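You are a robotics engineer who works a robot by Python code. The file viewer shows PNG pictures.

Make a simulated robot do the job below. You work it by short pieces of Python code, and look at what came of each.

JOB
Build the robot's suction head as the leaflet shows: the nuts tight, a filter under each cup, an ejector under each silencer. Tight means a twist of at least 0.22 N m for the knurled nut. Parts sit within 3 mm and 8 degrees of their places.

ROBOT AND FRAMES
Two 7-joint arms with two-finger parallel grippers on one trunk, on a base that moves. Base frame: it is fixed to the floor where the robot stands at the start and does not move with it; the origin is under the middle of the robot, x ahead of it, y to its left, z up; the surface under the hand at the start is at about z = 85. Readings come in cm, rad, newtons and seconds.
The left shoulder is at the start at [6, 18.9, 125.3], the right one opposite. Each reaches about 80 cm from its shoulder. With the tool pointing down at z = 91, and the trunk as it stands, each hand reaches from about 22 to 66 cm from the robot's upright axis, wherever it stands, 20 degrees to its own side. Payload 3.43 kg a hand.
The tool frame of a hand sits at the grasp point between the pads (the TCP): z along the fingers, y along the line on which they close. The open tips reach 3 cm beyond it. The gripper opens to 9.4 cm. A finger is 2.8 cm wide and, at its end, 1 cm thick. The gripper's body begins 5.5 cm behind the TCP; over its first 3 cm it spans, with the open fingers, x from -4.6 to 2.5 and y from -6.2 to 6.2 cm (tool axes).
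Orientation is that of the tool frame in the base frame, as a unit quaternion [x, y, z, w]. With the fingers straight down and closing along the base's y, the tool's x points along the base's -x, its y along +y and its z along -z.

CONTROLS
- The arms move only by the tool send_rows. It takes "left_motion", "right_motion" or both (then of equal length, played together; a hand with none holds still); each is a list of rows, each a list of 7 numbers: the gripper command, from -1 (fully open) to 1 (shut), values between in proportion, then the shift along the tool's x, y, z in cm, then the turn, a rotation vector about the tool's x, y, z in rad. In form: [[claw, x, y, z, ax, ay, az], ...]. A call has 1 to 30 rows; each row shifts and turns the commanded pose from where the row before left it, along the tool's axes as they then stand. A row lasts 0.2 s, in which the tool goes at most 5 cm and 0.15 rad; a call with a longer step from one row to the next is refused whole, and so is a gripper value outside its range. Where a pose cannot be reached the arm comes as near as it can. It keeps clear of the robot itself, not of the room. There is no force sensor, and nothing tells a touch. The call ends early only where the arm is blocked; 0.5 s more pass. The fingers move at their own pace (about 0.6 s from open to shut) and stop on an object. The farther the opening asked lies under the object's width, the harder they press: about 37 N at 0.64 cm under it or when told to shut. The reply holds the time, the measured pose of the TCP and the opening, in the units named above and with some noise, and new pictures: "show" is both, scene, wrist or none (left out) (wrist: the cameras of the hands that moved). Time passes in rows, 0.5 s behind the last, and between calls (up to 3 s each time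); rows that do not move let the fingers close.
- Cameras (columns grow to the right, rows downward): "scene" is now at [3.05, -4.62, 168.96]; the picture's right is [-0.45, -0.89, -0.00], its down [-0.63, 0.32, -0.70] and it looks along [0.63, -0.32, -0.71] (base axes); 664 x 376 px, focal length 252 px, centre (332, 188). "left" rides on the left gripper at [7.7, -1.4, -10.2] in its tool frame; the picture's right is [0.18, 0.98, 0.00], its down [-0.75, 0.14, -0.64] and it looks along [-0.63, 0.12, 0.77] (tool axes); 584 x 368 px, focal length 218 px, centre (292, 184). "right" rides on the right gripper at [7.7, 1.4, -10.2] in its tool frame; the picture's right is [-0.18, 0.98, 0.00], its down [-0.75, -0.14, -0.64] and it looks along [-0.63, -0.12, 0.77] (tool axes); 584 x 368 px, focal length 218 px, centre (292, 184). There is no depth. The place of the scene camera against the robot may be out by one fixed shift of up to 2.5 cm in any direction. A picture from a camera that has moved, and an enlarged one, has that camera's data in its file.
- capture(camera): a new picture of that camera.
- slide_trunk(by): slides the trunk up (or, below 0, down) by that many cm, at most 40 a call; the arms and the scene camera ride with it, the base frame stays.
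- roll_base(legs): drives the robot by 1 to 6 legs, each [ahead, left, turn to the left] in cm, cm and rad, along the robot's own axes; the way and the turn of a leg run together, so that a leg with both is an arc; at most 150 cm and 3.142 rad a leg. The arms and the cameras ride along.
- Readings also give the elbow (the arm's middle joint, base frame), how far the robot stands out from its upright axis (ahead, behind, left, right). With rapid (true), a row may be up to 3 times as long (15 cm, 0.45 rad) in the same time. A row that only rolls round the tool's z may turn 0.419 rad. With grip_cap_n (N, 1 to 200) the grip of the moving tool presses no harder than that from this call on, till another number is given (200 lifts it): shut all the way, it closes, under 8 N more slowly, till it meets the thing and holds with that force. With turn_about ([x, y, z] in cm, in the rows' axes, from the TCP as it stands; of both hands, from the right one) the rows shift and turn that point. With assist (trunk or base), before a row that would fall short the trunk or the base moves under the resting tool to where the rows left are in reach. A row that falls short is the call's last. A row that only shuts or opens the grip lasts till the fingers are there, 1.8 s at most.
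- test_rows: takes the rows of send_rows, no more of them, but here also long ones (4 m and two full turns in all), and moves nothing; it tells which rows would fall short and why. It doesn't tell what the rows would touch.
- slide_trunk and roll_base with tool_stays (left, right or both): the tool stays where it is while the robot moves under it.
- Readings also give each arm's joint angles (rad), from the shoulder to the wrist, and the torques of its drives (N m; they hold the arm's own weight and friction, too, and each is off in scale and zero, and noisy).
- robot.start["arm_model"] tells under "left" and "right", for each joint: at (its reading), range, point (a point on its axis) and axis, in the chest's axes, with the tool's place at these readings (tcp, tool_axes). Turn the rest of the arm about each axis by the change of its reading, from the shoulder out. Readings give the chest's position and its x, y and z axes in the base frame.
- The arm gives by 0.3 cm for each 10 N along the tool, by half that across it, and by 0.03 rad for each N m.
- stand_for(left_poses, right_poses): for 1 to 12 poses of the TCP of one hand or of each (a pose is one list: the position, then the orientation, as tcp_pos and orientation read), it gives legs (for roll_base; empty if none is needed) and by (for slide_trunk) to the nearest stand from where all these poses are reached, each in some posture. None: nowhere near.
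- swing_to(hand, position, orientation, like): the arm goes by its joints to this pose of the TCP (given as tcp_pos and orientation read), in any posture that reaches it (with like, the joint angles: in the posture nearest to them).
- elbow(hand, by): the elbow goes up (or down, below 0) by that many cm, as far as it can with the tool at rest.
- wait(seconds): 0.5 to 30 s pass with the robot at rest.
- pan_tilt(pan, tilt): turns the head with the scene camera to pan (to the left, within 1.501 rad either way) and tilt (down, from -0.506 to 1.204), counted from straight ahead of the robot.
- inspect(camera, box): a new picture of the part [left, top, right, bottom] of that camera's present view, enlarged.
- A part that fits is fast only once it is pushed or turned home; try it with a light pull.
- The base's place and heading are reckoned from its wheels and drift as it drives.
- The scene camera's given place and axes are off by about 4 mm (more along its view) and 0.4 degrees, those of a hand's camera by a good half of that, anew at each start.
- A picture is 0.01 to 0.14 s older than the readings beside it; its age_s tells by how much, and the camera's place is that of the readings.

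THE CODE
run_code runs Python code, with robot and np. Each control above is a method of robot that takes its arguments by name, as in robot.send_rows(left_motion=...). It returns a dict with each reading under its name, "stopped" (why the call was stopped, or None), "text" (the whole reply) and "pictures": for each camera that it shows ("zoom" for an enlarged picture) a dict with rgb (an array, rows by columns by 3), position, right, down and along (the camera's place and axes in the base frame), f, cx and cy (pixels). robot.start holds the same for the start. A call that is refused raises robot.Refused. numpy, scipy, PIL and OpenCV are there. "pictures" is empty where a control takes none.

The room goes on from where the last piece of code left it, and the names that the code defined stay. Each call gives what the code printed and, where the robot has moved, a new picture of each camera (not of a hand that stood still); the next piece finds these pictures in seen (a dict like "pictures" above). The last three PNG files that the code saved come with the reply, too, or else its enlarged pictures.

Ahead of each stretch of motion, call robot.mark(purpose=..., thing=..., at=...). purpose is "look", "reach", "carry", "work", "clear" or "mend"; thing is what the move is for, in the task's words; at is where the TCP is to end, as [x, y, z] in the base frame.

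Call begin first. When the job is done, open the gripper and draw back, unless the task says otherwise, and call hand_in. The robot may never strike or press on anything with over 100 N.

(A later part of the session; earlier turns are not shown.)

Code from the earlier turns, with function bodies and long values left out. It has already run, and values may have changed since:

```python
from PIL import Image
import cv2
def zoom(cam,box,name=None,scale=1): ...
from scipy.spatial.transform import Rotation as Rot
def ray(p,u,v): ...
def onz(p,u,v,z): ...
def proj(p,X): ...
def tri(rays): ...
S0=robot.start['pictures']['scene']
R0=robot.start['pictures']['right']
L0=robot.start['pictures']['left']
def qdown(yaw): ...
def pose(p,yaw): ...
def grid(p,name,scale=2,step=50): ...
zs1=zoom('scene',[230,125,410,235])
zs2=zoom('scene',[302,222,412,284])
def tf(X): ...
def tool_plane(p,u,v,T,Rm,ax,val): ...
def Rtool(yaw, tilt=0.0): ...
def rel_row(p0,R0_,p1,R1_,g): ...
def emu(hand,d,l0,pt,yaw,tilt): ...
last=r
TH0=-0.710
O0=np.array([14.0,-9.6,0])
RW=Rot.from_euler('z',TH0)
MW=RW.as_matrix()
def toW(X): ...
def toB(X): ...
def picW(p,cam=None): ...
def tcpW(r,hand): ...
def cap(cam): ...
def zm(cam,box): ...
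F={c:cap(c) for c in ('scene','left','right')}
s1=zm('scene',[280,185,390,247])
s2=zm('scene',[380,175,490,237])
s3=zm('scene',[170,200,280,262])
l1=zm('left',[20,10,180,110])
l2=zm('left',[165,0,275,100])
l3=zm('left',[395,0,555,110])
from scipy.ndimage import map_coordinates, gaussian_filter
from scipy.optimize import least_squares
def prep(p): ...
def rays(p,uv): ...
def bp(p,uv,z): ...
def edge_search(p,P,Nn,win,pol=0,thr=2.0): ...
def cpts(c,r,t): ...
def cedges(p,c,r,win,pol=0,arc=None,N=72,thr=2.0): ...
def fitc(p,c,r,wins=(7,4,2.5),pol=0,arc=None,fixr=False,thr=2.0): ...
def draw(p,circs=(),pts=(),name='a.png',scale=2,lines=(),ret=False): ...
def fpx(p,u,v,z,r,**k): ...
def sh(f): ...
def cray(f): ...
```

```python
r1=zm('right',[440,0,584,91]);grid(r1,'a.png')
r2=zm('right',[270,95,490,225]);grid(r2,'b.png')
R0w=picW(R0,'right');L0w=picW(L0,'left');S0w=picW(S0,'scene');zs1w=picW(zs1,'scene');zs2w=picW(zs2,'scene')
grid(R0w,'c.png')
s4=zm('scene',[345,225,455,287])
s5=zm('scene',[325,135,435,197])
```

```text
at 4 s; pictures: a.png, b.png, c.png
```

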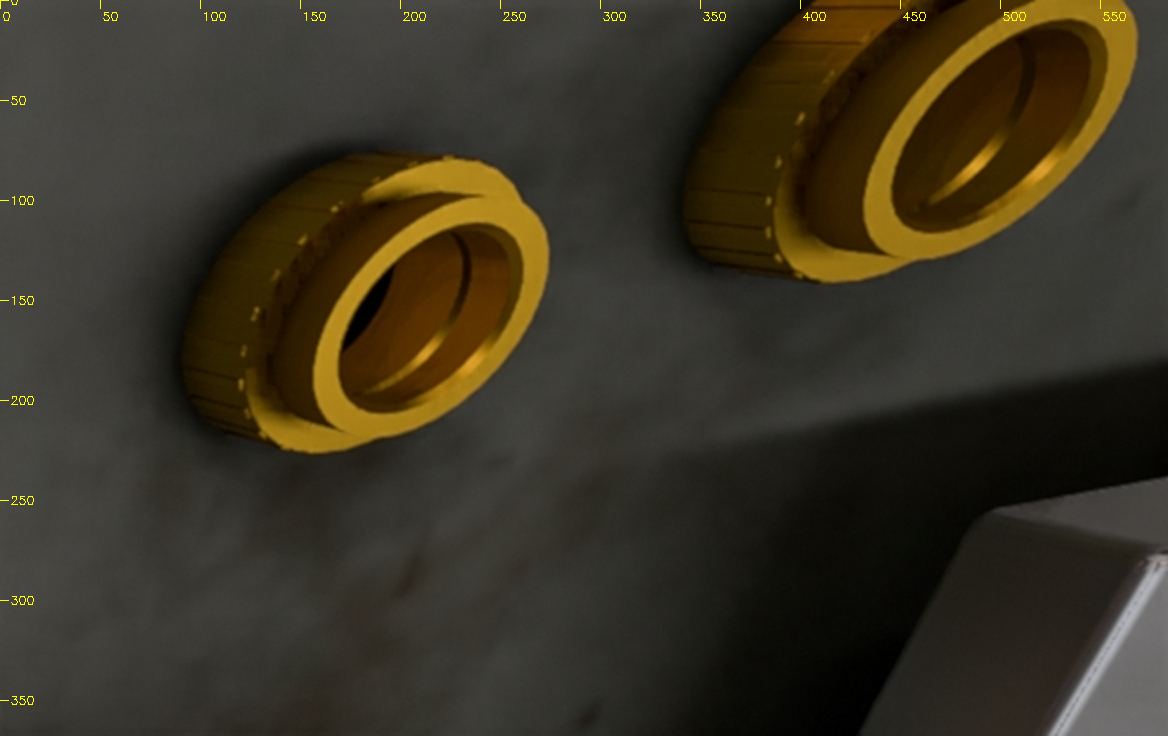

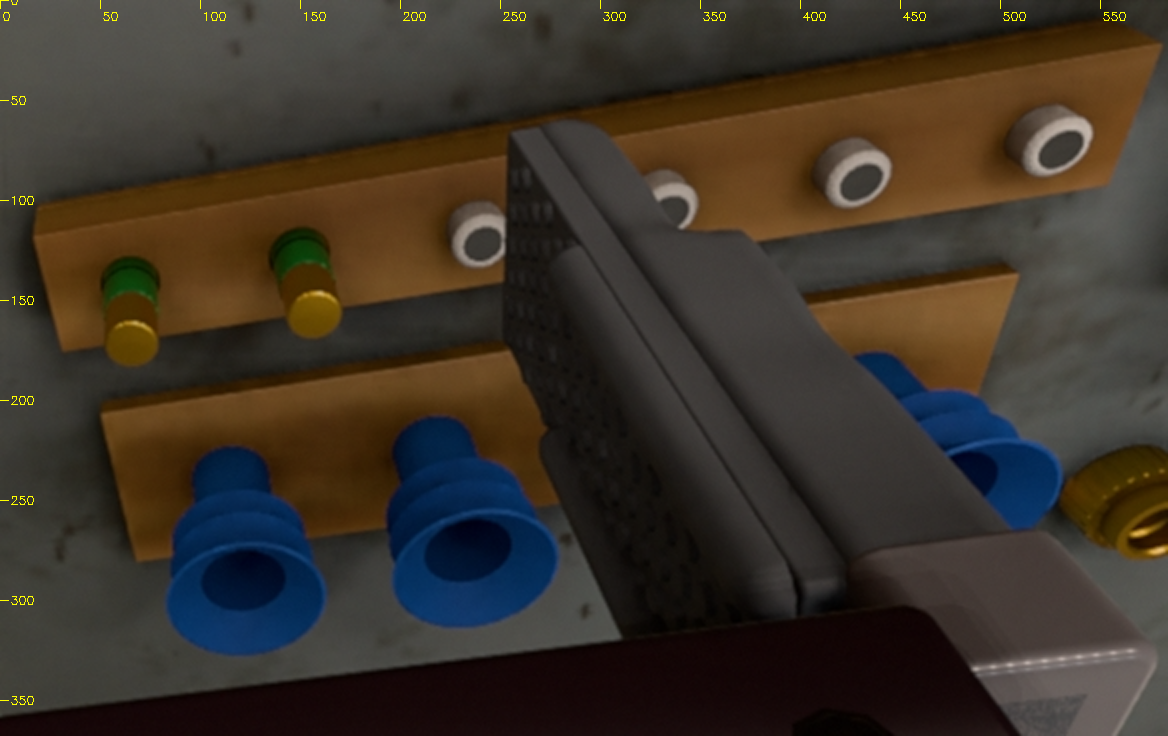

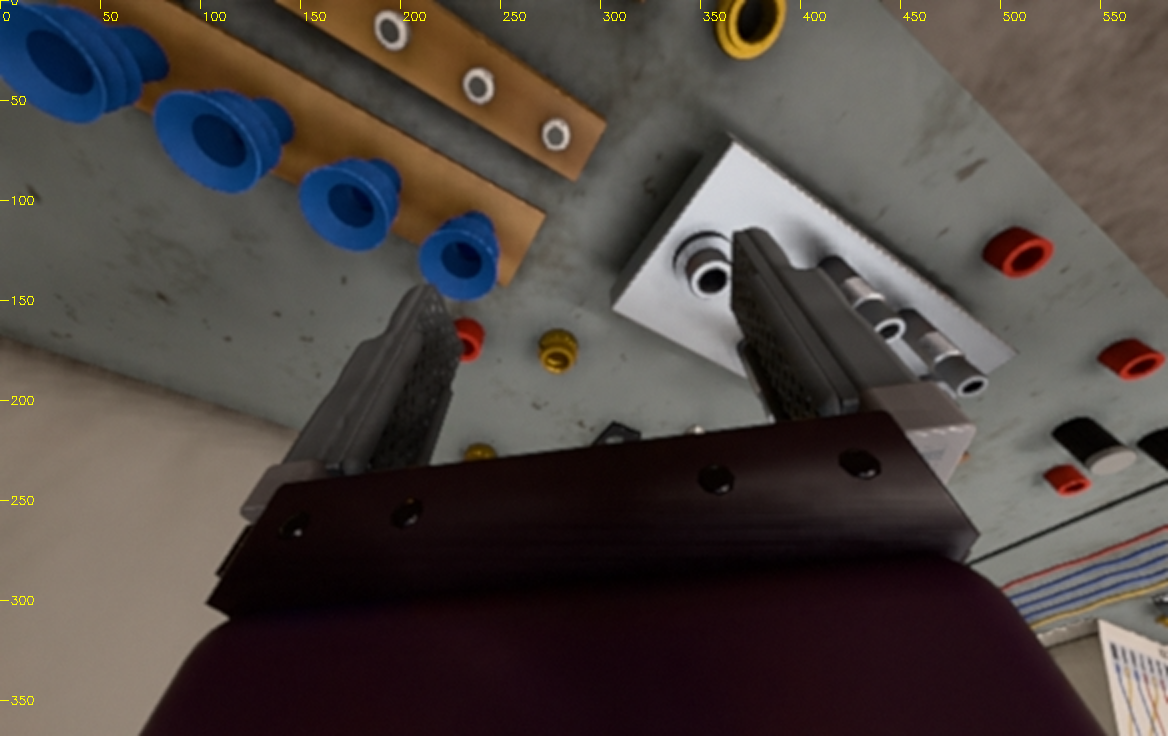

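```python
grid(s4,'a.png');grid(s5,'b.png');l4=zm('left',[0,75,150,205]);grid(l4,'c.png')
```

```text
at 4 s; pictures: a.png, b.png, c.png
```

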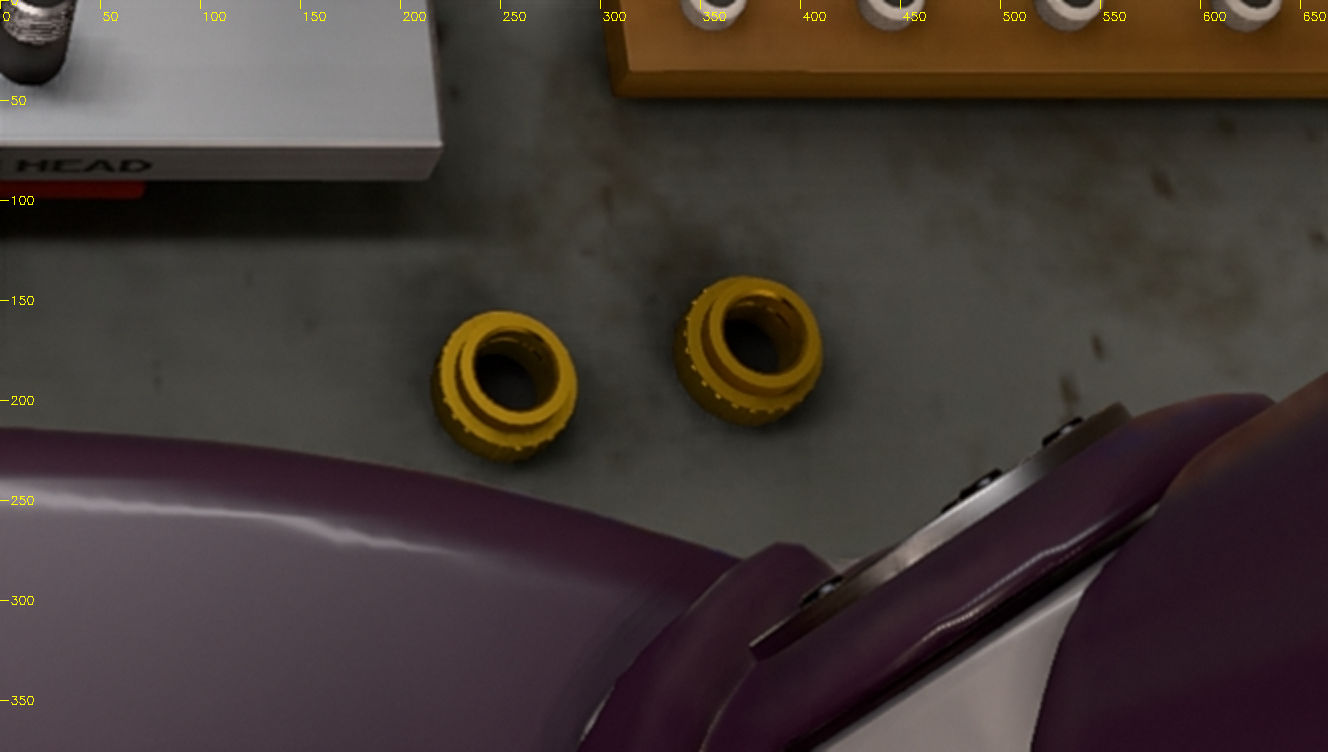

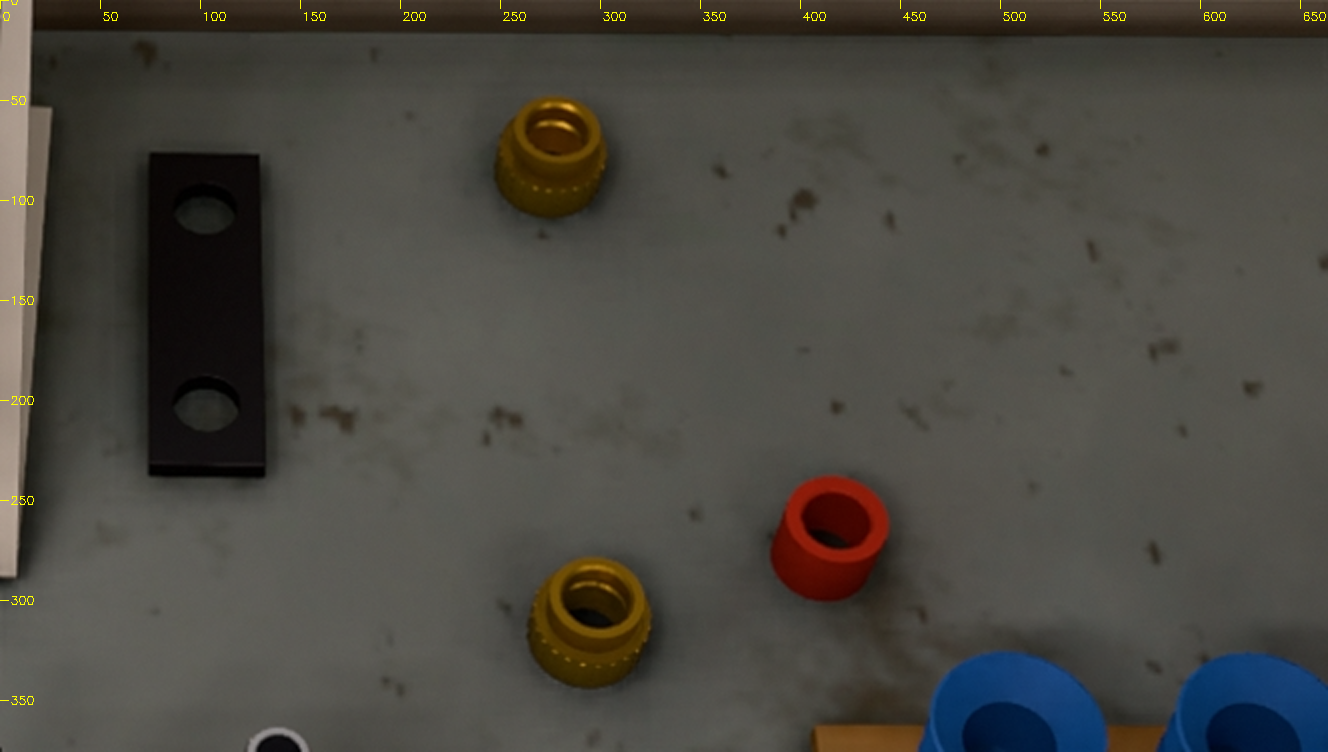

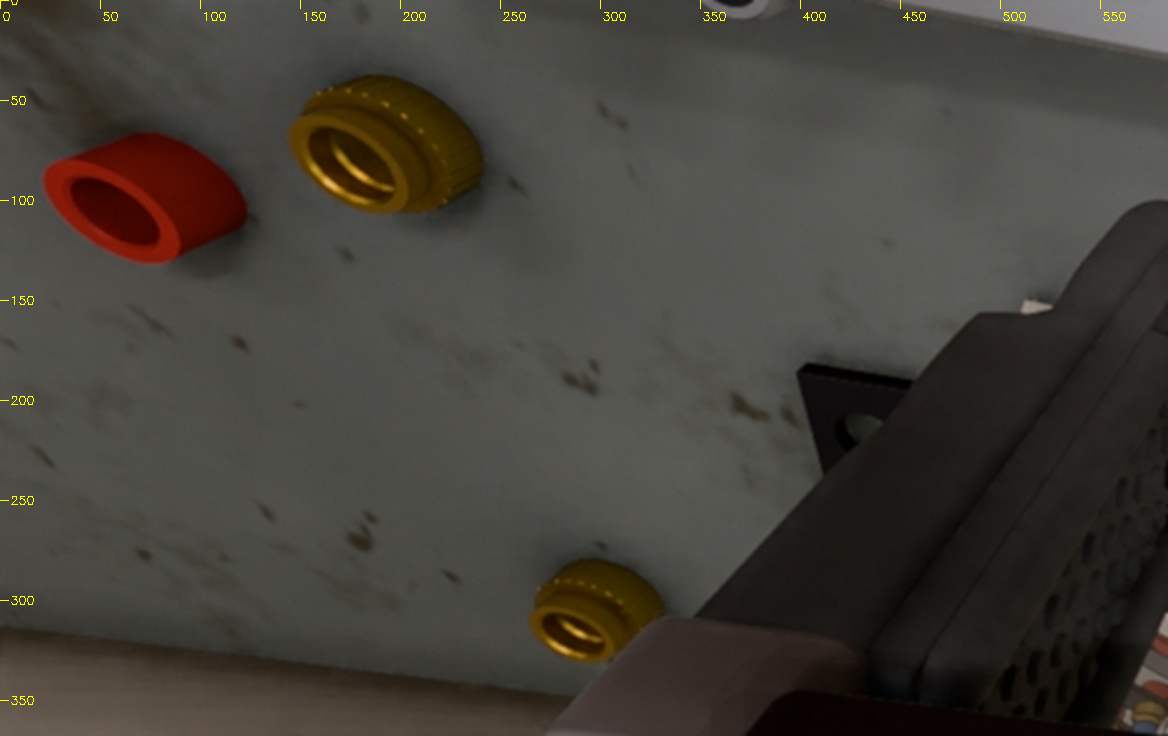

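```python
OBS=[]
def add(p,epoch,sig,**pts):
    for n,uv in pts.items(): OBS.append((p,epoch,n,np.array(uv,float),sig))
add(s1,1,0.8,stBL=(256,75),stBR=(410.5,75),stFL=(253,212.5),stFR=(416,212.5),poL=(108,177.5),poR=(555.5,179),plBL=(68,98),plBR=(591,99),plFL=(50,313),plFR=(613,314))
add(s2,1,0.8,f1=(148,296.5),f2=(237,296.5),f3=(326.5,296.5),f4=(416,297),e1=(524,282),e2=(615,282),c1=(177,123),c2=(301,123.5),c3=(424,124),c4=(546,124.5),rkFL=(103,337.5),rkBL=(95,271),ckBL=(76,121.5),ckFL=(89,225),ckFR=(577,226))
add(s3,1,0.8,sp1=(169,112.5),sil2=(263,176.5),sp2=(404.5,329.5))
add(s4,1,0.8,nut3=(258,184.5),nut4=(382,167))
add(s5,1,0.8,nut1=(277.5,63.5),nut2=(298.5,298.5),sp4=(418.5,260),t1=(360.5,86),t2=(401.5,100.5),t3=(418.5,203.5),t4=(347.5,257),t5=(521.5,74.5),t6=(252.5,209),t7=(272,117.5))
add(l1,1,0.8,stBL=(392.5,220),stBR=(82,161.5))
add(l2,1,0.8,poL=(267.5,141),plBL=(376,335))
add(l3,1,0.8,sp1=(206.5,302),sil2=(152,161.5),sil1=(460,97.5))
add(l4,1,0.8,sp4=(57,105),nut2=(175,80),nut1=(285.5,316),t1=(225.5,288),t2=(180.5,269.5),t3=(120,171.5),t4=(173,127),t5=(72,277),t6=(291,191),t7=(300.5,272.5))
add(r1,1,1.0,nut4=(216,159),nut3=(497,64))
add(r2,1,0.8,f1=(530.5,75),f2=(430.5,91),f4=(241,122),e1=(157,157),e2=(66,171.5),c4=(123,299),c3=(237,283.5),rkFL=(580,22.5),rkBL=(555,92),ckFL=(509,137),ckFR=(51,206))
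add(R0w,0,0.6,f1=(278,67.5),f2=(239.5,43.5),f3=(195.5,15),c1=(229.5,131),c2=(172,104),c3=(105,72),poR=(355,139.5),stFR=(444.5,164),stFL=(486,192.5),nut2=(279,179.5),sp3=(514,128.5),sp2=(571,181.5),sil2=(556,230.5),sp1=(537,242.5),rkFL=(302.5,62),rkBL=(289,90),ckFL=(273,107),plFR=(368,71),plBR=(307,154),plFL=(509,176))
add(L0w,0,0.6,sp2=(154,123.5),sil2=(220.5,199))
add(zs2w,0,0.8,stBL=(290,68),stBR=(430,98),stFL=(262.5,184),stFR=(411,216.5),poL=(141,137),poR=(553,230),plBL=(121,70),plBR=(602,173),plFL=(61,248),nut2=(599,85))
add(zs1w,0,0.8,nut1=(618,264))
add(S0w,0,0.6,sp1=(240.8,232.5),sp2=(264,269.5),sp3=(319.3,284.5),sil1=(219.5,245.5),sil2=(250.5,242.5))
names=sorted({o[2] for o in OBS})
import re
def cls(n): return re.sub(r'(\d|[BF][LR]|[LR])$','',n)
classes=sorted({cls(n) for n in names});z0=dict(st=96,po=92,pl=89,f=88,e=91,c=92,rk=87,ck=86,sp=87.5,sil=90,nut=87.5,t=85)
init={n:None for n in names}
for p,ep,n,uv,s in OBS:
    if init[n] is None: init[n]=onz(p,*uv,z0[cls(n)])[:2]
def corr(p,d):
    Rm=np.stack([p['right'],p['down'],p['along']],1);q=dict(p)
    q['position']=p['position']+Rm@d[:3];R2=Rm@Rot.from_rotvec(d[3:6]).as_matrix();q['right'],q['down'],q['along']=R2.T
    return q
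def moved(p,t,a,c=np.zeros(3)):
    q=dict(p);Rz=Rot.from_euler('z',a).as_matrix();q['position']=Rz@(p['position']-c)+c+t
    for k in('right','down','along'):q[k]=Rz@p[k]
    return q
def unpack(x):
    P={n:np.r_[x[2*i:2*i+2],x[2*len(names)+classes.index(cls(n))]] for i,n in enumerate(names)}
    k=2*len(names)+len(classes)
    return P,dict(scene=x[k:k+6],left=x[k+6:k+12],right=x[k+12:k+18]),x[k+18:k+21],x[k+21:k+24]
def resid(x):
    P,C,shift,odo=unpack(x);out=[];cache={}
    for p,ep,n,uv,s in OBS:
        if id(p) not in cache:
            q=corr(p,C[p['cam']])
            if p['cam']=='scene': q=moved(q,shift if ep else Rot.from_euler('z',-TH0).apply(shift),0)
            if ep==0: q=moved(q,np.r_[odo[:2],0],odo[2])
            cache[id(p)]=q
        out+=list((proj(cache[id(p)],P[n])-uv)/s)
    out+=list(C['scene']/[.3,.3,.4,.006,.006,.006])+list(C['left']/[.15,.15,.2,.004,.004,.004])+list(C['right']/[.15,.15,.2,.004,.004,.004])+list(shift/1.5)+list(odo/[.5,.5,.015])
    return np.array(out)
x0=np.r_[np.concatenate([init[n] for n in names]),[z0[c] for c in classes],np.zeros(24)]
o=least_squares(resid,x0,loss='soft_l1');P,C,shift,odo=unpack(o.x)
cov=np.linalg.inv(o.jac.T@o.jac);sd=np.sqrt(np.diag(cov))
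for i,n in enumerate(names):print(n,P[n],sd[2*i:2*i+2])
print(C,shift,odo,sd[2*len(names):]);rr=resid(o.x)[:2*len(OBS)].reshape(-1,2);print(np.sqrt((rr**2).mean()))
for ob,q in zip(OBS,rr):
    if np.linalg.norm(q)>2: print(ob[0]['cam'],ob[1],ob[2],q)
```

```text
c1 [ 42.042 -28.325  92.078] [0.18  0.137]
c2 [ 42.035 -35.362  92.078] [0.182 0.149]
c3 [ 42.025 -42.289  92.078] [0.184 0.159]
c4 [ 42.017 -49.254  92.078] [0.192 0.174]
ckBL [ 45.463 -24.392  85.882] [0.196 0.142]
ckFL [ 38.615 -24.316  85.882] [0.176 0.132]
ckFR [ 38.544 -53.19   85.882] [0.194 0.193]
e1 [ 33.066 -46.253  90.658] [0.173 0.16 ]
e2 [ 33.062 -51.242  90.658] [0.178 0.174]
f1 [ 33.084 -26.281  88.468] [0.158 0.129]
f2 [ 33.087 -31.251  88.468] [0.16  0.134]
f3 [ 33.071 -36.232  88.468] [0.164 0.148]
f4 [ 33.058 -41.267  88.468] [0.166 0.152]
nut1 [ 67.034 -17.884  87.786] [0.28  0.166]
nut2 [ 48.865 -17.647  87.786] [0.204 0.137]
nut3 [ 22.711 -19.612  87.786] [0.145 0.126]
nut4 [ 23.643 -26.259  87.786] [0.146 0.126]
plBL [40.396 11.83  90.852] [0.182 0.158]
plBR [ 40.385 -17.622  90.852] [0.175 0.128]
plFL [27.897 11.808 90.852] [0.165 0.159]
plFR [ 27.792 -17.588  90.852] [0.149 0.126]
poL [34.193  8.806 93.871] [0.164 0.147]
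poR [ 34.142 -14.67   93.871] [0.162 0.127]
rkBL [ 35.03  -23.794  87.39 ] [0.165 0.133]
rkFL [ 31.157 -23.83   87.39 ] [0.157 0.131]
sil1 [26.675 46.41  89.858] [0.199 0.309]
sil2 [30.685 36.227 89.858] [0.189 0.248]
sp1 [35.464 43.53  87.393] [0.209 0.283]
sp2 [23.192 28.117 87.393] [0.176 0.213]
sp3 [22.773  8.03  87.393] [0.169 0.212]
sp4 [ 51.892 -25.535  87.393] [0.217 0.161]
stBL [37.939  1.08  98.322] [0.162 0.135]
stBR [37.927 -6.864 98.322] [0.16  0.132]
stFL [30.374  1.087 98.322] [0.152 0.137]
stFR [30.378 -6.829 98.322] [0.149 0.129]
t1 [ 67.434 -24.017  85.131] [0.284 0.174]
t2 [ 66.159 -26.678  85.131] [0.277 0.177]
t3 [ 57.721 -26.767  85.131] [0.241 0.164]
t4 [ 53.558 -21.678  85.131] [0.224 0.15 ]
t5 [ 68.467 -35.276  85.131] [0.289 0.2  ]
t6 [ 57.232 -15.848  85.131] [0.239 0.149]
t7 [ 64.719 -17.7    85.131] [0.273 0.162]
{'scene': array([ 0.598, -0.027, -0.499,  0.001,  0.013, -0.004]), 'left': array([-0.018,  0.049,  0.07 , -0.   , -0.   ,  0.   ]), 'right': array([ 0.006, -0.042, -0.052,  0.   , -0.001, -0.001])} [ 0.029 -0.279  0.324] [-0.185  0.183  0.004] [0.194 0.211 0.206 0.194 0.194 0.192 0.197 0.203 0.231 0.213 0.168 0.22  0.358 0.263 0.428 0.003 0.003 0.002 0.147 0.137 0.164 0.003 0.002 0.002 0.148 0.133
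 0.161 0.003 0.002 0.002 0.196 0.328 0.516 0.104 0.127 0.001]
6.55020343575114
left 1 nut2 [-1.586  2.227]
right 0 c1 [0.252 2.185]
right 0 stFR [-0.332  2.248]
left 0 sil2 [-90.77  -30.818]
at 4 s; pictures: none, as the robot has not moved
```

```python
OBS=[(p,ep,('sil1' if (p is L0w and n=='sil2') else n),uv,s) for p,ep,n,uv,s in OBS]
o=least_squares(resid,o.x,loss='soft_l1');P,C,shift,odo=unpack(o.x)
rr=resid(o.x)[:2*len(OBS)].reshape(-1,2);print(np.sqrt((rr**2).mean()),C,shift)
for n in names:print(n,P[n],end='; ')
print()
def cs(p):
    q=corr(p,C[p['cam']])
    return moved(q,shift,0) if p['cam']=='scene' else q
S1,S2,S3,S4,S5,L1,L2,L3,L4,R1,R2=map(cs,(s1,s2,s3,s4,s5,l1,l2,l3,l4,r1,r2))
for n,p,rs in [('stBL',L1,[(0.57,1),(0.78,-1)]),('stBR',L1,[(0.57,1),(0.78,-1)]),('stBL',S1,[(0.57,1),(0.8,0)]),('stFL',S1,[(0.57,1),(0.8,0)]),('poL',L2,[(0.93,1),(1.22,-1)]),('poL',S1,[(0.93,1),(1.25,-1)]),('sp1',L3,[(1.12,1),(1.6,0)]),('sp2',S3,[(1.12,1),(1.6,0)]),('sil2',L3,[(2.0,0)]),('sil2',S3,[(2.0,0)]),('nut4',R1,[(1.15,1),(1.5,-1)]),('f1',R2,[(0.55,1),(0.78,-1)]),('f1',S2,[(0.55,1),(0.8,0)]),('e1',R2,[(0.72,0)]),('c4',R2,[(2.5,0)]),('c1',S2,[(2.5,0)])]:
    for r_,pol in rs: print(n,p['cam'],sh(fitc(p,P[n],r_,pol=pol,wins=(4,3,2))))
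b=P['stBL'];draw(L1,[(np.r_[P[n][:2],z],r_) for n in('stBL','stBR') for z,r_ in [(90.85,0.95),(93.6,0.95),(95.6,0.95),(96,0.85),(97.7,.85),(98.3,0.76)]],name='a.png')
draw(R1,[(np.r_[P[n][:2],z],r_) for n in('nut4',) for z,r_ in [(85.1,2.0),(86.8,2.0),(86.9,1.5),(87.8,1.5)]],name='b.png')
draw(S2,[(np.r_[P[n][:2],z],r_) for n in('c1','c4') for z,r_ in [(85.9,1.35),(89.3,2.0),(90.6,2.15),(92.08,2.5)]]+[(np.r_[P[n][:2],z],r_) for n in('f1','f4') for z,r_ in [(87.4,0.87),(88.45,0.8)]]+[(np.r_[P[n][:2],z],r_) for n in('e1',) for z,r_ in [(87.4,0.9),(90.65,0.73)]],name='c.png')
```

```text
0.6148748115520559 {'scene': array([ 0.559, -0.015, -0.536,  0.002,  0.014, -0.004]), 'left': array([-0.015,  0.03 ,  0.085, -0.002,  0.   , -0.   ]), 'right': array([ 0.005, -0.021, -0.064,  0.   , -0.001, -0.001])} [-0.005 -0.241  0.271]
c1 [ 42.076 -28.324  92.067]; c2 [ 42.07  -35.368  92.067]; c3 [ 42.058 -42.304  92.067]; c4 [ 42.05  -49.276  92.067]; ckBL [ 45.515 -24.398  85.858]; ckFL [ 38.653 -24.314  85.858]; ckFR [ 38.581 -53.22   85.858]; e1 [ 33.096 -46.269  90.634]; e2 [ 33.093 -51.265  90.634]; f1 [ 33.115 -26.275  88.445]; f2 [ 33.118 -31.251  88.445]; f3 [ 33.1   -36.237  88.445]; f4 [ 33.088 -41.278  88.445]; nut1 [ 67.127 -17.902  87.76 ]; nut2 [ 48.922 -17.65   87.76 ]; nut3 [ 22.731 -19.599  87.76 ]; nut4 [ 23.664 -26.25   87.76 ]; plBL [40.435 11.846 90.851]; plBR [ 40.414 -17.612  90.851]; plFL [27.934 11.832 90.851]; plFR [ 27.814 -17.569  90.851]; poL [34.226  8.825 93.872]; poR [ 34.162 -14.652  93.872]; rkBL [ 35.066 -23.787  87.363]; rkFL [ 31.185 -23.822  87.363]; sil1 [26.707 46.444 89.813]; sil2 [30.725 36.248 89.813]; sp1 [35.511 43.556 87.366]; sp2 [23.234 28.145 87.366]; sp3 [22.811  8.082 87.366]; sp4 [ 51.958 -25.546  87.366]; stBL [37.969  1.098 98.315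]; stBR [37.957 -6.843 98.315]; stFL [30.399  1.114 98.315]; stFR [30.397 -6.806 98.315]; t1 [ 67.529 -24.041  85.103]; t2 [ 66.251 -26.704  85.103]; t3 [ 57.798 -26.785  85.103]; t4 [ 53.628 -21.688  85.103]; t5 [ 68.565 -35.314  85.103]; t6 [ 57.307 -15.857  85.103]; t7 [ 64.808 -17.716  85.103]; 
stBL left [37.996  1.086 98.315] r=0.589 rms=0.17 n=72
stBL left [37.994  1.091 98.315] r=0.798 rms=0.17 n=72
stBR left [37.976 -6.857 98.315] r=0.589 rms=0.10 n=72
stBR left [37.967 -6.844 98.315] r=0.794 rms=0.13 n=51
stBL scene [37.942  1.108 98.315] r=0.576 rms=0.10 n=72
stBL scene [37.812  1.087 98.315] r=0.685 rms=0.46 n=51
stFL scene [30.386  1.13  98.315] r=0.585 rms=0.17 n=72
stFL scene [30.364  1.128 98.315] r=0.777 rms=0.10 n=46
poL left [34.252  8.829 93.872] r=0.955 rms=0.20 n=72
poL left [34.25   8.833 93.872] r=1.251 rms=0.10 n=72
poL scene [34.205  8.876 93.872] r=0.943 rms=0.20 n=72
poL scene [34.175  8.863 93.872] r=1.237 rms=0.08 n=72
sp1 left [35.589 43.577 87.366] r=1.031 rms=0.15 n=72
sp1 left [35.602 43.617 87.366] r=1.588 rms=0.16 n=71
sp2 scene [23.231 28.108 87.366] r=1.046 rms=0.16 n=72
sp2 scene [23.256 28.123 87.366] r=1.584 rms=0.14 n=70
sil2 left [30.776 36.132 89.813] r=2.004 rms=0.50 n=51
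sil2 scene [30.643 36.13  89.813] r=1.993 rms=0.55 n=58
nut4 right [ 23.701 -26.258  87.76 ] r=1.141 rms=0.19 n=68
nut4 right [ 23.698 -26.268  87.76 ] r=1.459 rms=0.18 n=65
f1 right [ 33.127 -26.26   88.445] r=0.515 rms=0.08 n=72
f1 right [ 33.036 -26.36   88.445] r=0.824 rms=0.27 n=72
f1 scene [ 33.106 -26.286  88.445] r=0.522 rms=0.06 n=72
f1 scene [ 33.031 -26.231  88.445] r=0.813 rms=0.17 n=72
e1 right [ 33.108 -46.263  90.634] r=0.718 rms=0.30 n=68
c4 right [ 42.263 -49.329  92.067] r=2.418 rms=0.34 n=57
c1 scene [ 42.185 -28.382  92.067] r=2.409 rms=0.32 n=65
at 4 s; pictures: a.png, b.png, c.png
```

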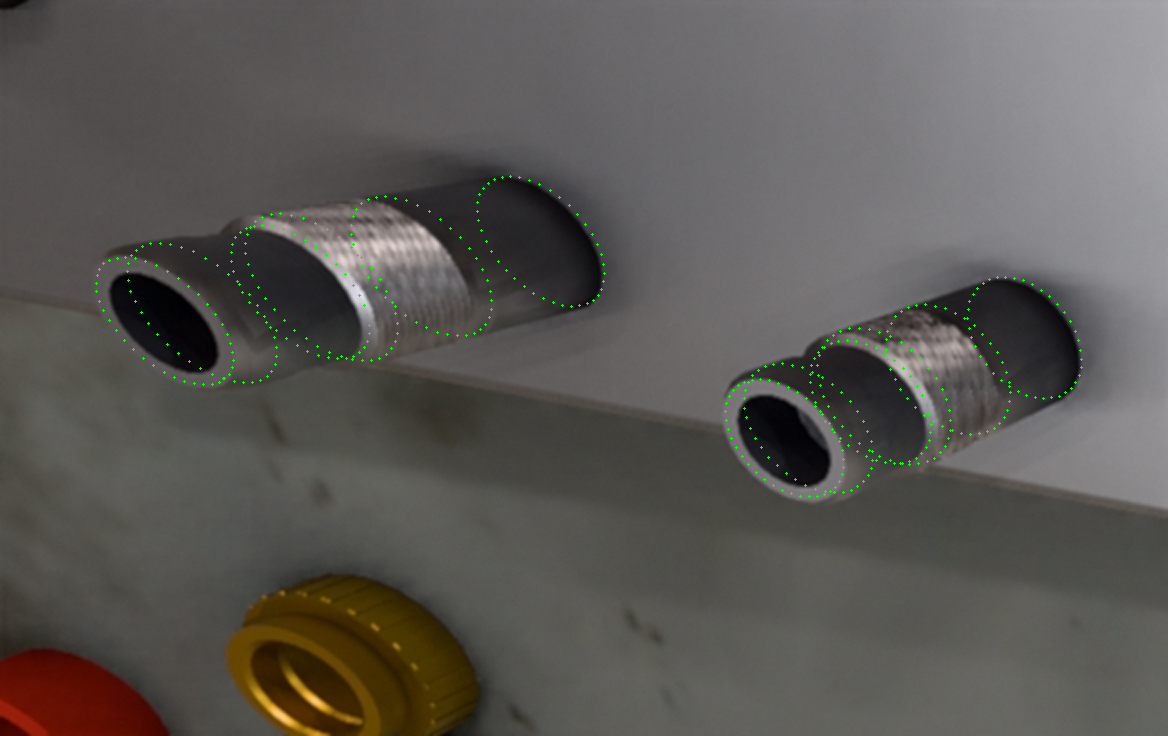

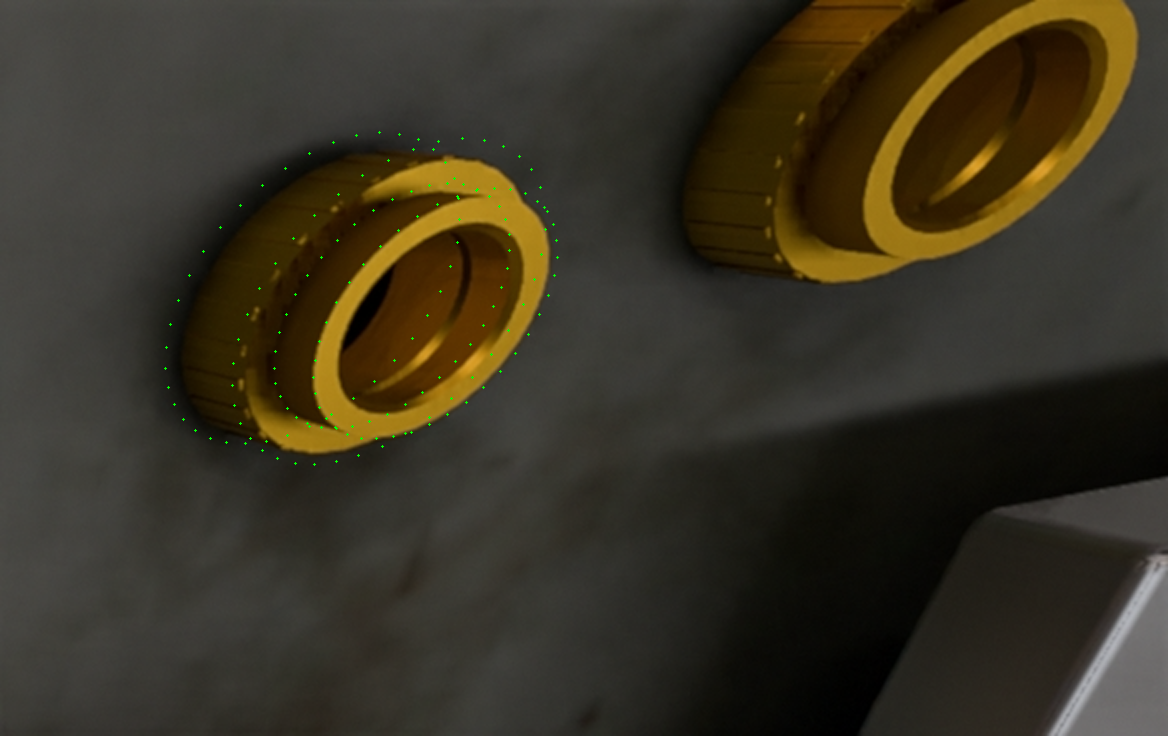

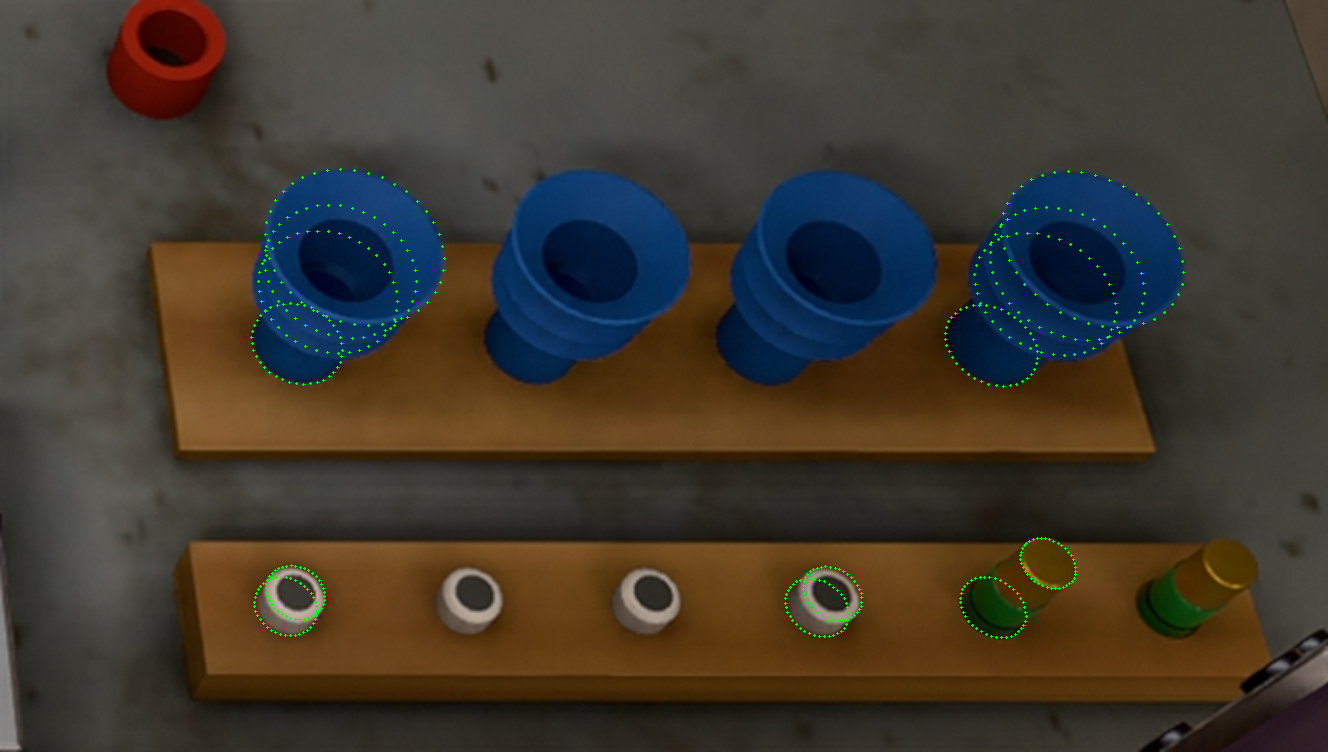

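```python
import time
from scipy.spatial.transform import Slerp
def gw(w): return float(np.clip(1-2*w/9.4,-1,1))
CMD={};GR={'left':-1.0,'right':-1.0};LOG=[]
CMD['left']=(np.array([37.03,18.42,113.44]),tcpW(last,'left')[1])
CMD['right']=(np.array([23.87,-49.88,107.69]),tcpW(last,'right')[1])
def path(start,wps,vmax=22.,acc=45.,wmax=0.68,rollmax=None):
    """wps: list of dict(p,R=None,b=blend radius,v=speed cap on the leg to it,g=gripper from this leg on). returns [(p,R,g|None)]"""
    Ps=[np.array(start[0],float)];Rs=[start[1]]
    for w in wps: Ps.append(np.array(w['p'],float));Rs.append(w.get('R') if w.get('R') is not None else Rs[-1])
    n=len(wps);Ln=[np.linalg.norm(Ps[i+1]-Ps[i]) for i in range(n)]
    rv=[(Rs[i].inv()*Rs[i+1]).as_rotvec() for i in range(n)]
    fr=[[0,1] for i in range(n)]
    for i in range(n-1):
        b=wps[i].get('b',3.0)
        fr[i][1]=1-min(b/max(Ln[i],1e-6),0.5 if i>0 else 0.8);fr[i+1][0]=min(b/max(Ln[i+1],1e-6),0.5 if i<n-2 else 0.8)
    at=lambda i,f:(Ps[i]+(Ps[i+1]-Ps[i])*f,Rs[i]*Rot.from_rotvec(rv[i]*f))
    D=[]
    for i in range(n):
        for f in np.linspace(fr[i][0],fr[i][1],40,endpoint=(i==n-1)): D.append(at(i,f)+(i,))
        if i<n-1:
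            a=at(i,fr[i][1]);c=at(i+1,fr[i+1][0]);m=(Ps[i+1],Rs[i+1])
            ra=(m[1].inv()*a[1]).as_rotvec();rc=(m[1].inv()*c[1]).as_rotvec()
            for t in np.linspace(0,1,30,endpoint=False):
                D.append(((1-t)**2*a[0]+2*t*(1-t)*m[0]+t*t*c[0],m[1]*Rot.from_rotvec((1-t)**2*ra+t*t*rc),i if t<0.5 else i+1))
    Pp=np.array([d[0] for d in D]);RR=Rot.concatenate([d[1] for d in D]);leg=np.array([d[2] for d in D])
    dp=np.linalg.norm(np.diff(Pp,axis=0),axis=1);dr=(RR[:-1].inv()*RR[1:]).magnitude()
    ds=np.maximum(np.maximum(dp,dr*vmax/wmax),1e-7)
    vc=np.array([wps[i].get('v',vmax) for i in leg],float);v=np.minimum(vc,vmax);v[0]=0;v[-1]=0
    for k in range(1,len(v)): v[k]=min(v[k],np.sqrt(v[k-1]**2+2*acc*ds[k-1]))
    for k in range(len(v)-2,-1,-1): v[k]=min(v[k],np.sqrt(v[k+1]**2+2*acc*ds[k]))
    T=np.r_[0,np.cumsum(2*ds/np.maximum(v[1:]+v[:-1],1e-6))]
    N=max(1,int(np.ceil(T[-1]/0.2)));ts=np.linspace(0,T[-1],N+1)[1:]
    Rq=Slerp(T,RR)(np.minimum(ts,T[-1]));out=[];g=None
    for k,t in enumerate(ts):
        p=np.array([np.interp(t,T,Pp[:,j]) for j in range(3)]);li=leg[min(np.searchsorted(T,t),len(leg)-1)]
        for w in wps[:li+1]:
            if 'g' in w: g=w['g']
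        out.append((p,Rq[k],g))
    return out
class Seq:
    def __init__(s,hand): s.h=hand;s.p,s.R=CMD[hand];s.g=GR[hand];s.rows=[];s.poses=[]
    def step(s,p,R,g=None):
        if g is not None: s.g=float(g)
        s.rows.append(rel_row(s.p,s.R,p,R,s.g));s.p,s.R=np.array(p,float),R;s.poses.append((s.p,s.R,s.g));return s
    def go(s,*wps,**k):
        for p,R,g in path((s.p,s.R),list(wps),**k): s.step(p,R,g)
        return s
    def hold(s,n=1,g=None):
        for i in range(n):
            if g is not None: s.g=float(g)
            s.rows.append([s.g,0.,0.,0.,0.,0.,0.]);s.poses.append((s.p,s.R,s.g))
        return s
    def test(s):
        t=robot.test_rows(**{s.h+'_motion':s.rows[:30]})['text'];return len(s.rows),t
def W(p,R=None,**k): return dict(p=np.array(p,float),R=R,**k)
def report(r,h):
    T,R=tcpW(r,h);p,Rc=CMD[h]
    print(h,'t=%.1f'%r['time_s'],'stopped:',r['stopped'],'tcp',T,'err',T-p,'roterr',(R*Rc.inv()).as_rotvec(),'w',r[h+'_grip_width'],'q',np.array(r[h+'_joint angles']),'tq',np.array(r[h+'_joint torques']),'chest z',r['chest position'][2])
def run(*seqs,purpose,thing,check=True,quiet=False,**kw):
    global last
    N=max(len(s.rows) for s in seqs);assert N<=30,N
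    for s in seqs: s.hold(N-len(s.rows))
    args={s.h+'_motion':s.rows for s in seqs}
    if check:
        t=robot.test_rows(**args,**({'turn_about':kw['turn_about']} if 'turn_about' in kw else {}))['text']
        if 'every row is in reach' not in t or 'fall short' in t: raise RuntimeError(t)
    robot.mark(purpose=purpose,thing=thing,at=[float(x) for x in toB(seqs[0].p)])
    r=robot.send_rows(**args,show='wrist',**kw);last=r
    for s in seqs:
        CMD[s.h]=(s.p,s.R);GR[s.h]=s.g
        pic=picW(r['pictures'][s.h],s.h) if s.h in r['pictures'] else None
        LOG.append(dict(h=s.h,cmd=CMD[s.h],tcp=tcpW(r,s.h),pic=pic,r={k:v for k,v in r.items() if k!='pictures'}))
        if not quiet: report(r,s.h)
    if r['stopped']: print(r['text']);raise RuntimeError('stopped')
    return r
R00=Rtool(0)
s=Seq('left').go(W([23.23,28.14,98],R00,g=gw(5.6),b=6),W([23.23,28.14,93.5]))
print(s.test(),np.array(s.rows))
s.go(W([23.23,28.14,88.6])).go(W([23.23,28.14,96]),W([28,12,104],b=8),W([30.4,-6.8,103.5]));print(s.test())
s=Seq('left').go(W([30.4,-6.8,104],R00),W([27,4,104]),W([22.8,8.08,96]),W([22.8,8.08,88.6]));print(s.test())
```

```text
(9, 'every row is in reach') [[-0.191  0.492  0.344  0.553  0.    -0.    -0.   ]
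 [-0.191  1.468  1.027  1.65   0.    -0.    -0.   ]
 [-0.191  2.357  1.65   2.647  0.001 -0.    -0.   ]
 [-0.191  2.521  1.767  2.828  0.001 -0.    -0.   ]
 [-0.191  2.521  1.769  2.827  0.001 -0.    -0.   ]
 [-0.191  2.422  1.702  2.947  0.001 -0.    -0.   ]
 [-0.191  1.658  1.166  3.323  0.    -0.    -0.   ]
 [-0.191  0.355  0.25   2.385  0.    -0.    -0.   ]
 [-0.191  0.     0.     0.812  0.     0.     0.   ]]
(26, "left hand would fall short: row 17, 18, 19, 20, 21, 22, 23, 24, 25, 26 (row 17: the arm would meet the robot's body; short by 1.7 cm and 0.0 rad; another posture of the arm reaches the last pose; with assist the robot looks for a place from which the rows are in reach)")
(15, "left hand would fall short: row 11, 12, 13 (row 11: the arm would meet the robot's body; short by 4.2 cm and 0.0 rad; another posture of the arm reaches the last pose; with assist the robot looks for a place from which the rows are in reach)")
at 4 s; pictures: scene
```

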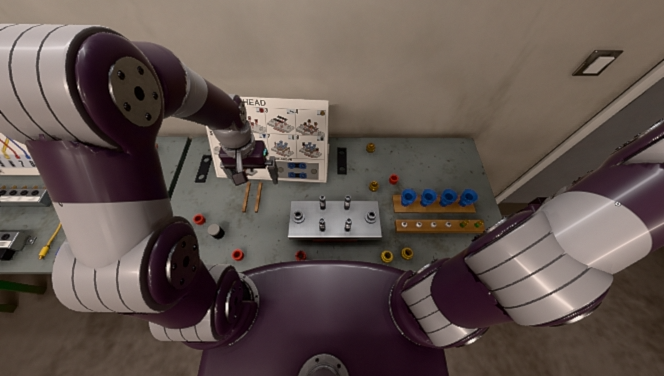

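```python
def trows(hand,pts,R=None):
    p,Rc=CMD[hand];rows=[]
    for q in pts:
        if isinstance(q,tuple) and len(q)==2: q,Rq=q
        else: Rq=R if R is not None else R00
        rows.append(rel_row(p,Rc,q,Rq,-0.2));p,Rc=np.array(q,float),Rq
    return robot.test_rows(**{hand+'_motion':rows})['text']
t0=time.time()
for z in [84,89,93,97,101,105]:
    line=[]
    for y in [-7,1,8,18,28]:
        xs=list(np.arange(34,17,-1.0))
        t=trows('left',[[36,y,z]]+[[x,y,z] for x in xs])
        m=re.search(r'row (\d+)',t)
        line.append('all' if 'every row' in t else str(([36]+xs)[int(m.group(1))-1]+1))
    print(z,line)
print(time.time()-t0)
```

```text
84 ['20.0', '19.0', '19.0', '19.0', 'all']
89 ['20.0', '20.0', '20.0', '20.0', 'all']
93 ['20.0', '20.0', '20.0', '20.0', 'all']
97 ['27.0', '27.0', '27.0', '27.0', 'all']
101 ['27.0', '27.0', '27.0', '27.0', 'all']
105 ['26.0', '26.0', '26.0', '26.0', '20.0']
8.096882820129395
at 4 s; pictures: scene
```

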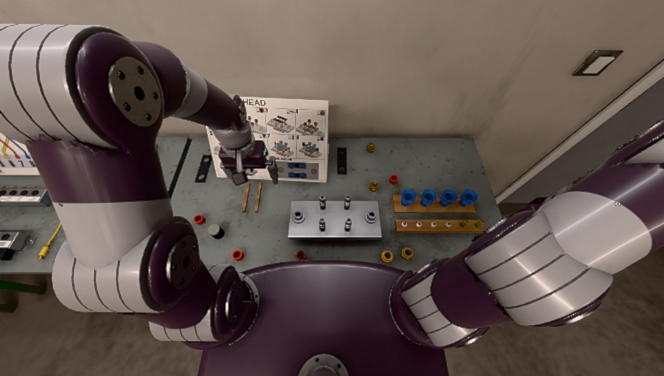

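```python
for z in [94,95,96]:
    print(z,trows('left',[[36,8,z],[22.8,8,z]])[:60])
bar1=np.array([73.8-17+0.3,51.7-2-1.5,88.2]);
zb=zm('scene',[160,140,270,202]);ZB=cs(zb);grid(ZB,'a.png')
for up in [0,5,8]:
    for hand,n,pt,yaw in [('left','bar1',(57,48.5,88.3),0),('right','bar2',(61,-5.2,88.3),0),('right','nut1',(67.1,-17.9,88.4),0)]:
        for tilt in [0,0.1,0.15,0.2,0.25,0.3,0.35,0.4]:
            q=np.array(pt)-[0,0,up];Rq=Rtool(yaw,tilt)
            t=trows(hand,[(q+[-8,0,8],Rq),(q+[0,0,4],Rq),(q,Rq),(q+[1,0,0],Rq)])
            if 'every row' in t: print(up,n,tilt);break
        else: print(up,n,'none',t[:200])
```

```text
94 left hand would fall short: row 2 (row 2: the arm would meet
95 left hand would fall short: row 2 (row 2: the arm would meet
96 left hand would fall short: row 2 (row 2: the arm would meet
0 bar1 0.15
0 bar2 0.1
0 nut1 0.25
5 bar1 0.3
5 bar2 0.1
5 nut1 0.35
8 bar1 0.35
8 bar2 0.2
8 nut1 none right hand would fall short: row 4 (row 4: the arm is stretched; short by 0.5 cm and 0.0 rad; the last pose is in reach with the trunk moved by -15.0 cm; with assist the robot looks for a place from w
at 4 s; pictures: scene, a.png
```

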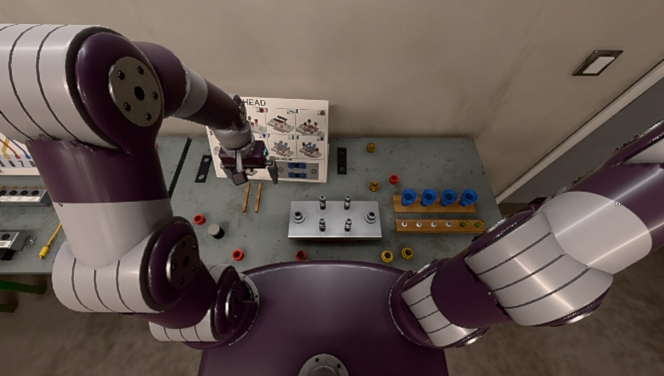

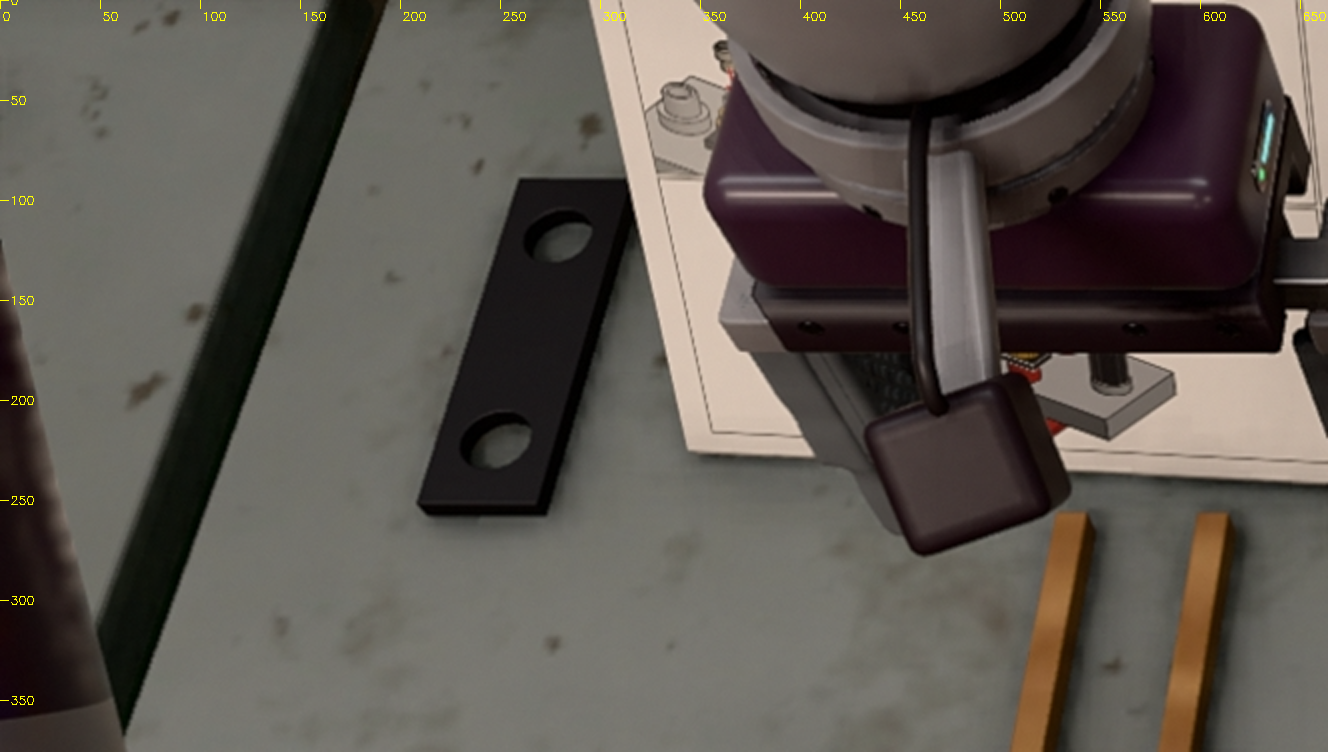

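```python
s=Seq('left').go(W([23.23,28.14,98],R00,g=gw(5.6),b=6),W([23.23,28.14,92.5]))
r=run(s,purpose='reach',thing='spacer')
def zat(cam,X,half,full=None):
    """zoom of camera round 3D point X; half = half-size (cm) to be shown"""
    f=full if full is not None else LASTPIC(cam)
    u,v=proj(f,X);Wd,Hd=(664,376) if cam=='scene' else (584,368)
    t=np.linspace(0,2*np.pi,16);q=proj(f,cpts(X,half,t));
    hw=max(abs(q[:,0]-u).max(),abs(q[:,1]-v).max()*Wd/Hd,Wd/12);hh=hw*Hd/Wd
    hw=min(hw,Wd/2);hh=min(hh,Hd/2)
    u=np.clip(u,hw,Wd-hw);v=np.clip(v,hh,Hd-hh)
    return zm(cam,[u-hw,v-hh,u+hw,v+hh])
def LASTPIC(cam):
    for l in LOG[::-1]:
        if l['h']==cam and l['pic'] is not None: return l['pic']
    return F[cam]
z=zat('left',P['sp2'],2.6)
f1=fitc(z,P['sp2'],1.04,pol=1,wins=(12,6,3));f2=fitc(z,f1['c'],1.59,wins=(6,3));print(sh(f1),sh(f2))
draw(z,[(f1['c'],f1['r']),(f2['c'],f2['r']),(np.r_[f2['c'][:2],85.1],f2['r'])])
l=LOG[-1];print(l['cmd'][1].inv().apply(l['pic']['position']-l['cmd'][0]))
```

```text
left t=6.0 stopped: None tcp [23.039 28.255 92.54 ] err [-0.191  0.115  0.04 ] roterr [-0.004  0.005 -0.001] w 5.59 q [ 0.499  0.014  1.271  1.873 -0.168 -0.012 -0.33 ] tq [-0.36 -5.7  -4.8  -1.33  0.09  0.08  0.05] chest z 123.14
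[23.218 28.145 87.366] r=1.052 rms=0.21 n=72 [23.26  28.149 87.366] r=1.604 rms=0.25 n=70
[  7.679  -1.39  -10.26 ]
at 6 s; pictures: scene, left, a.png
```

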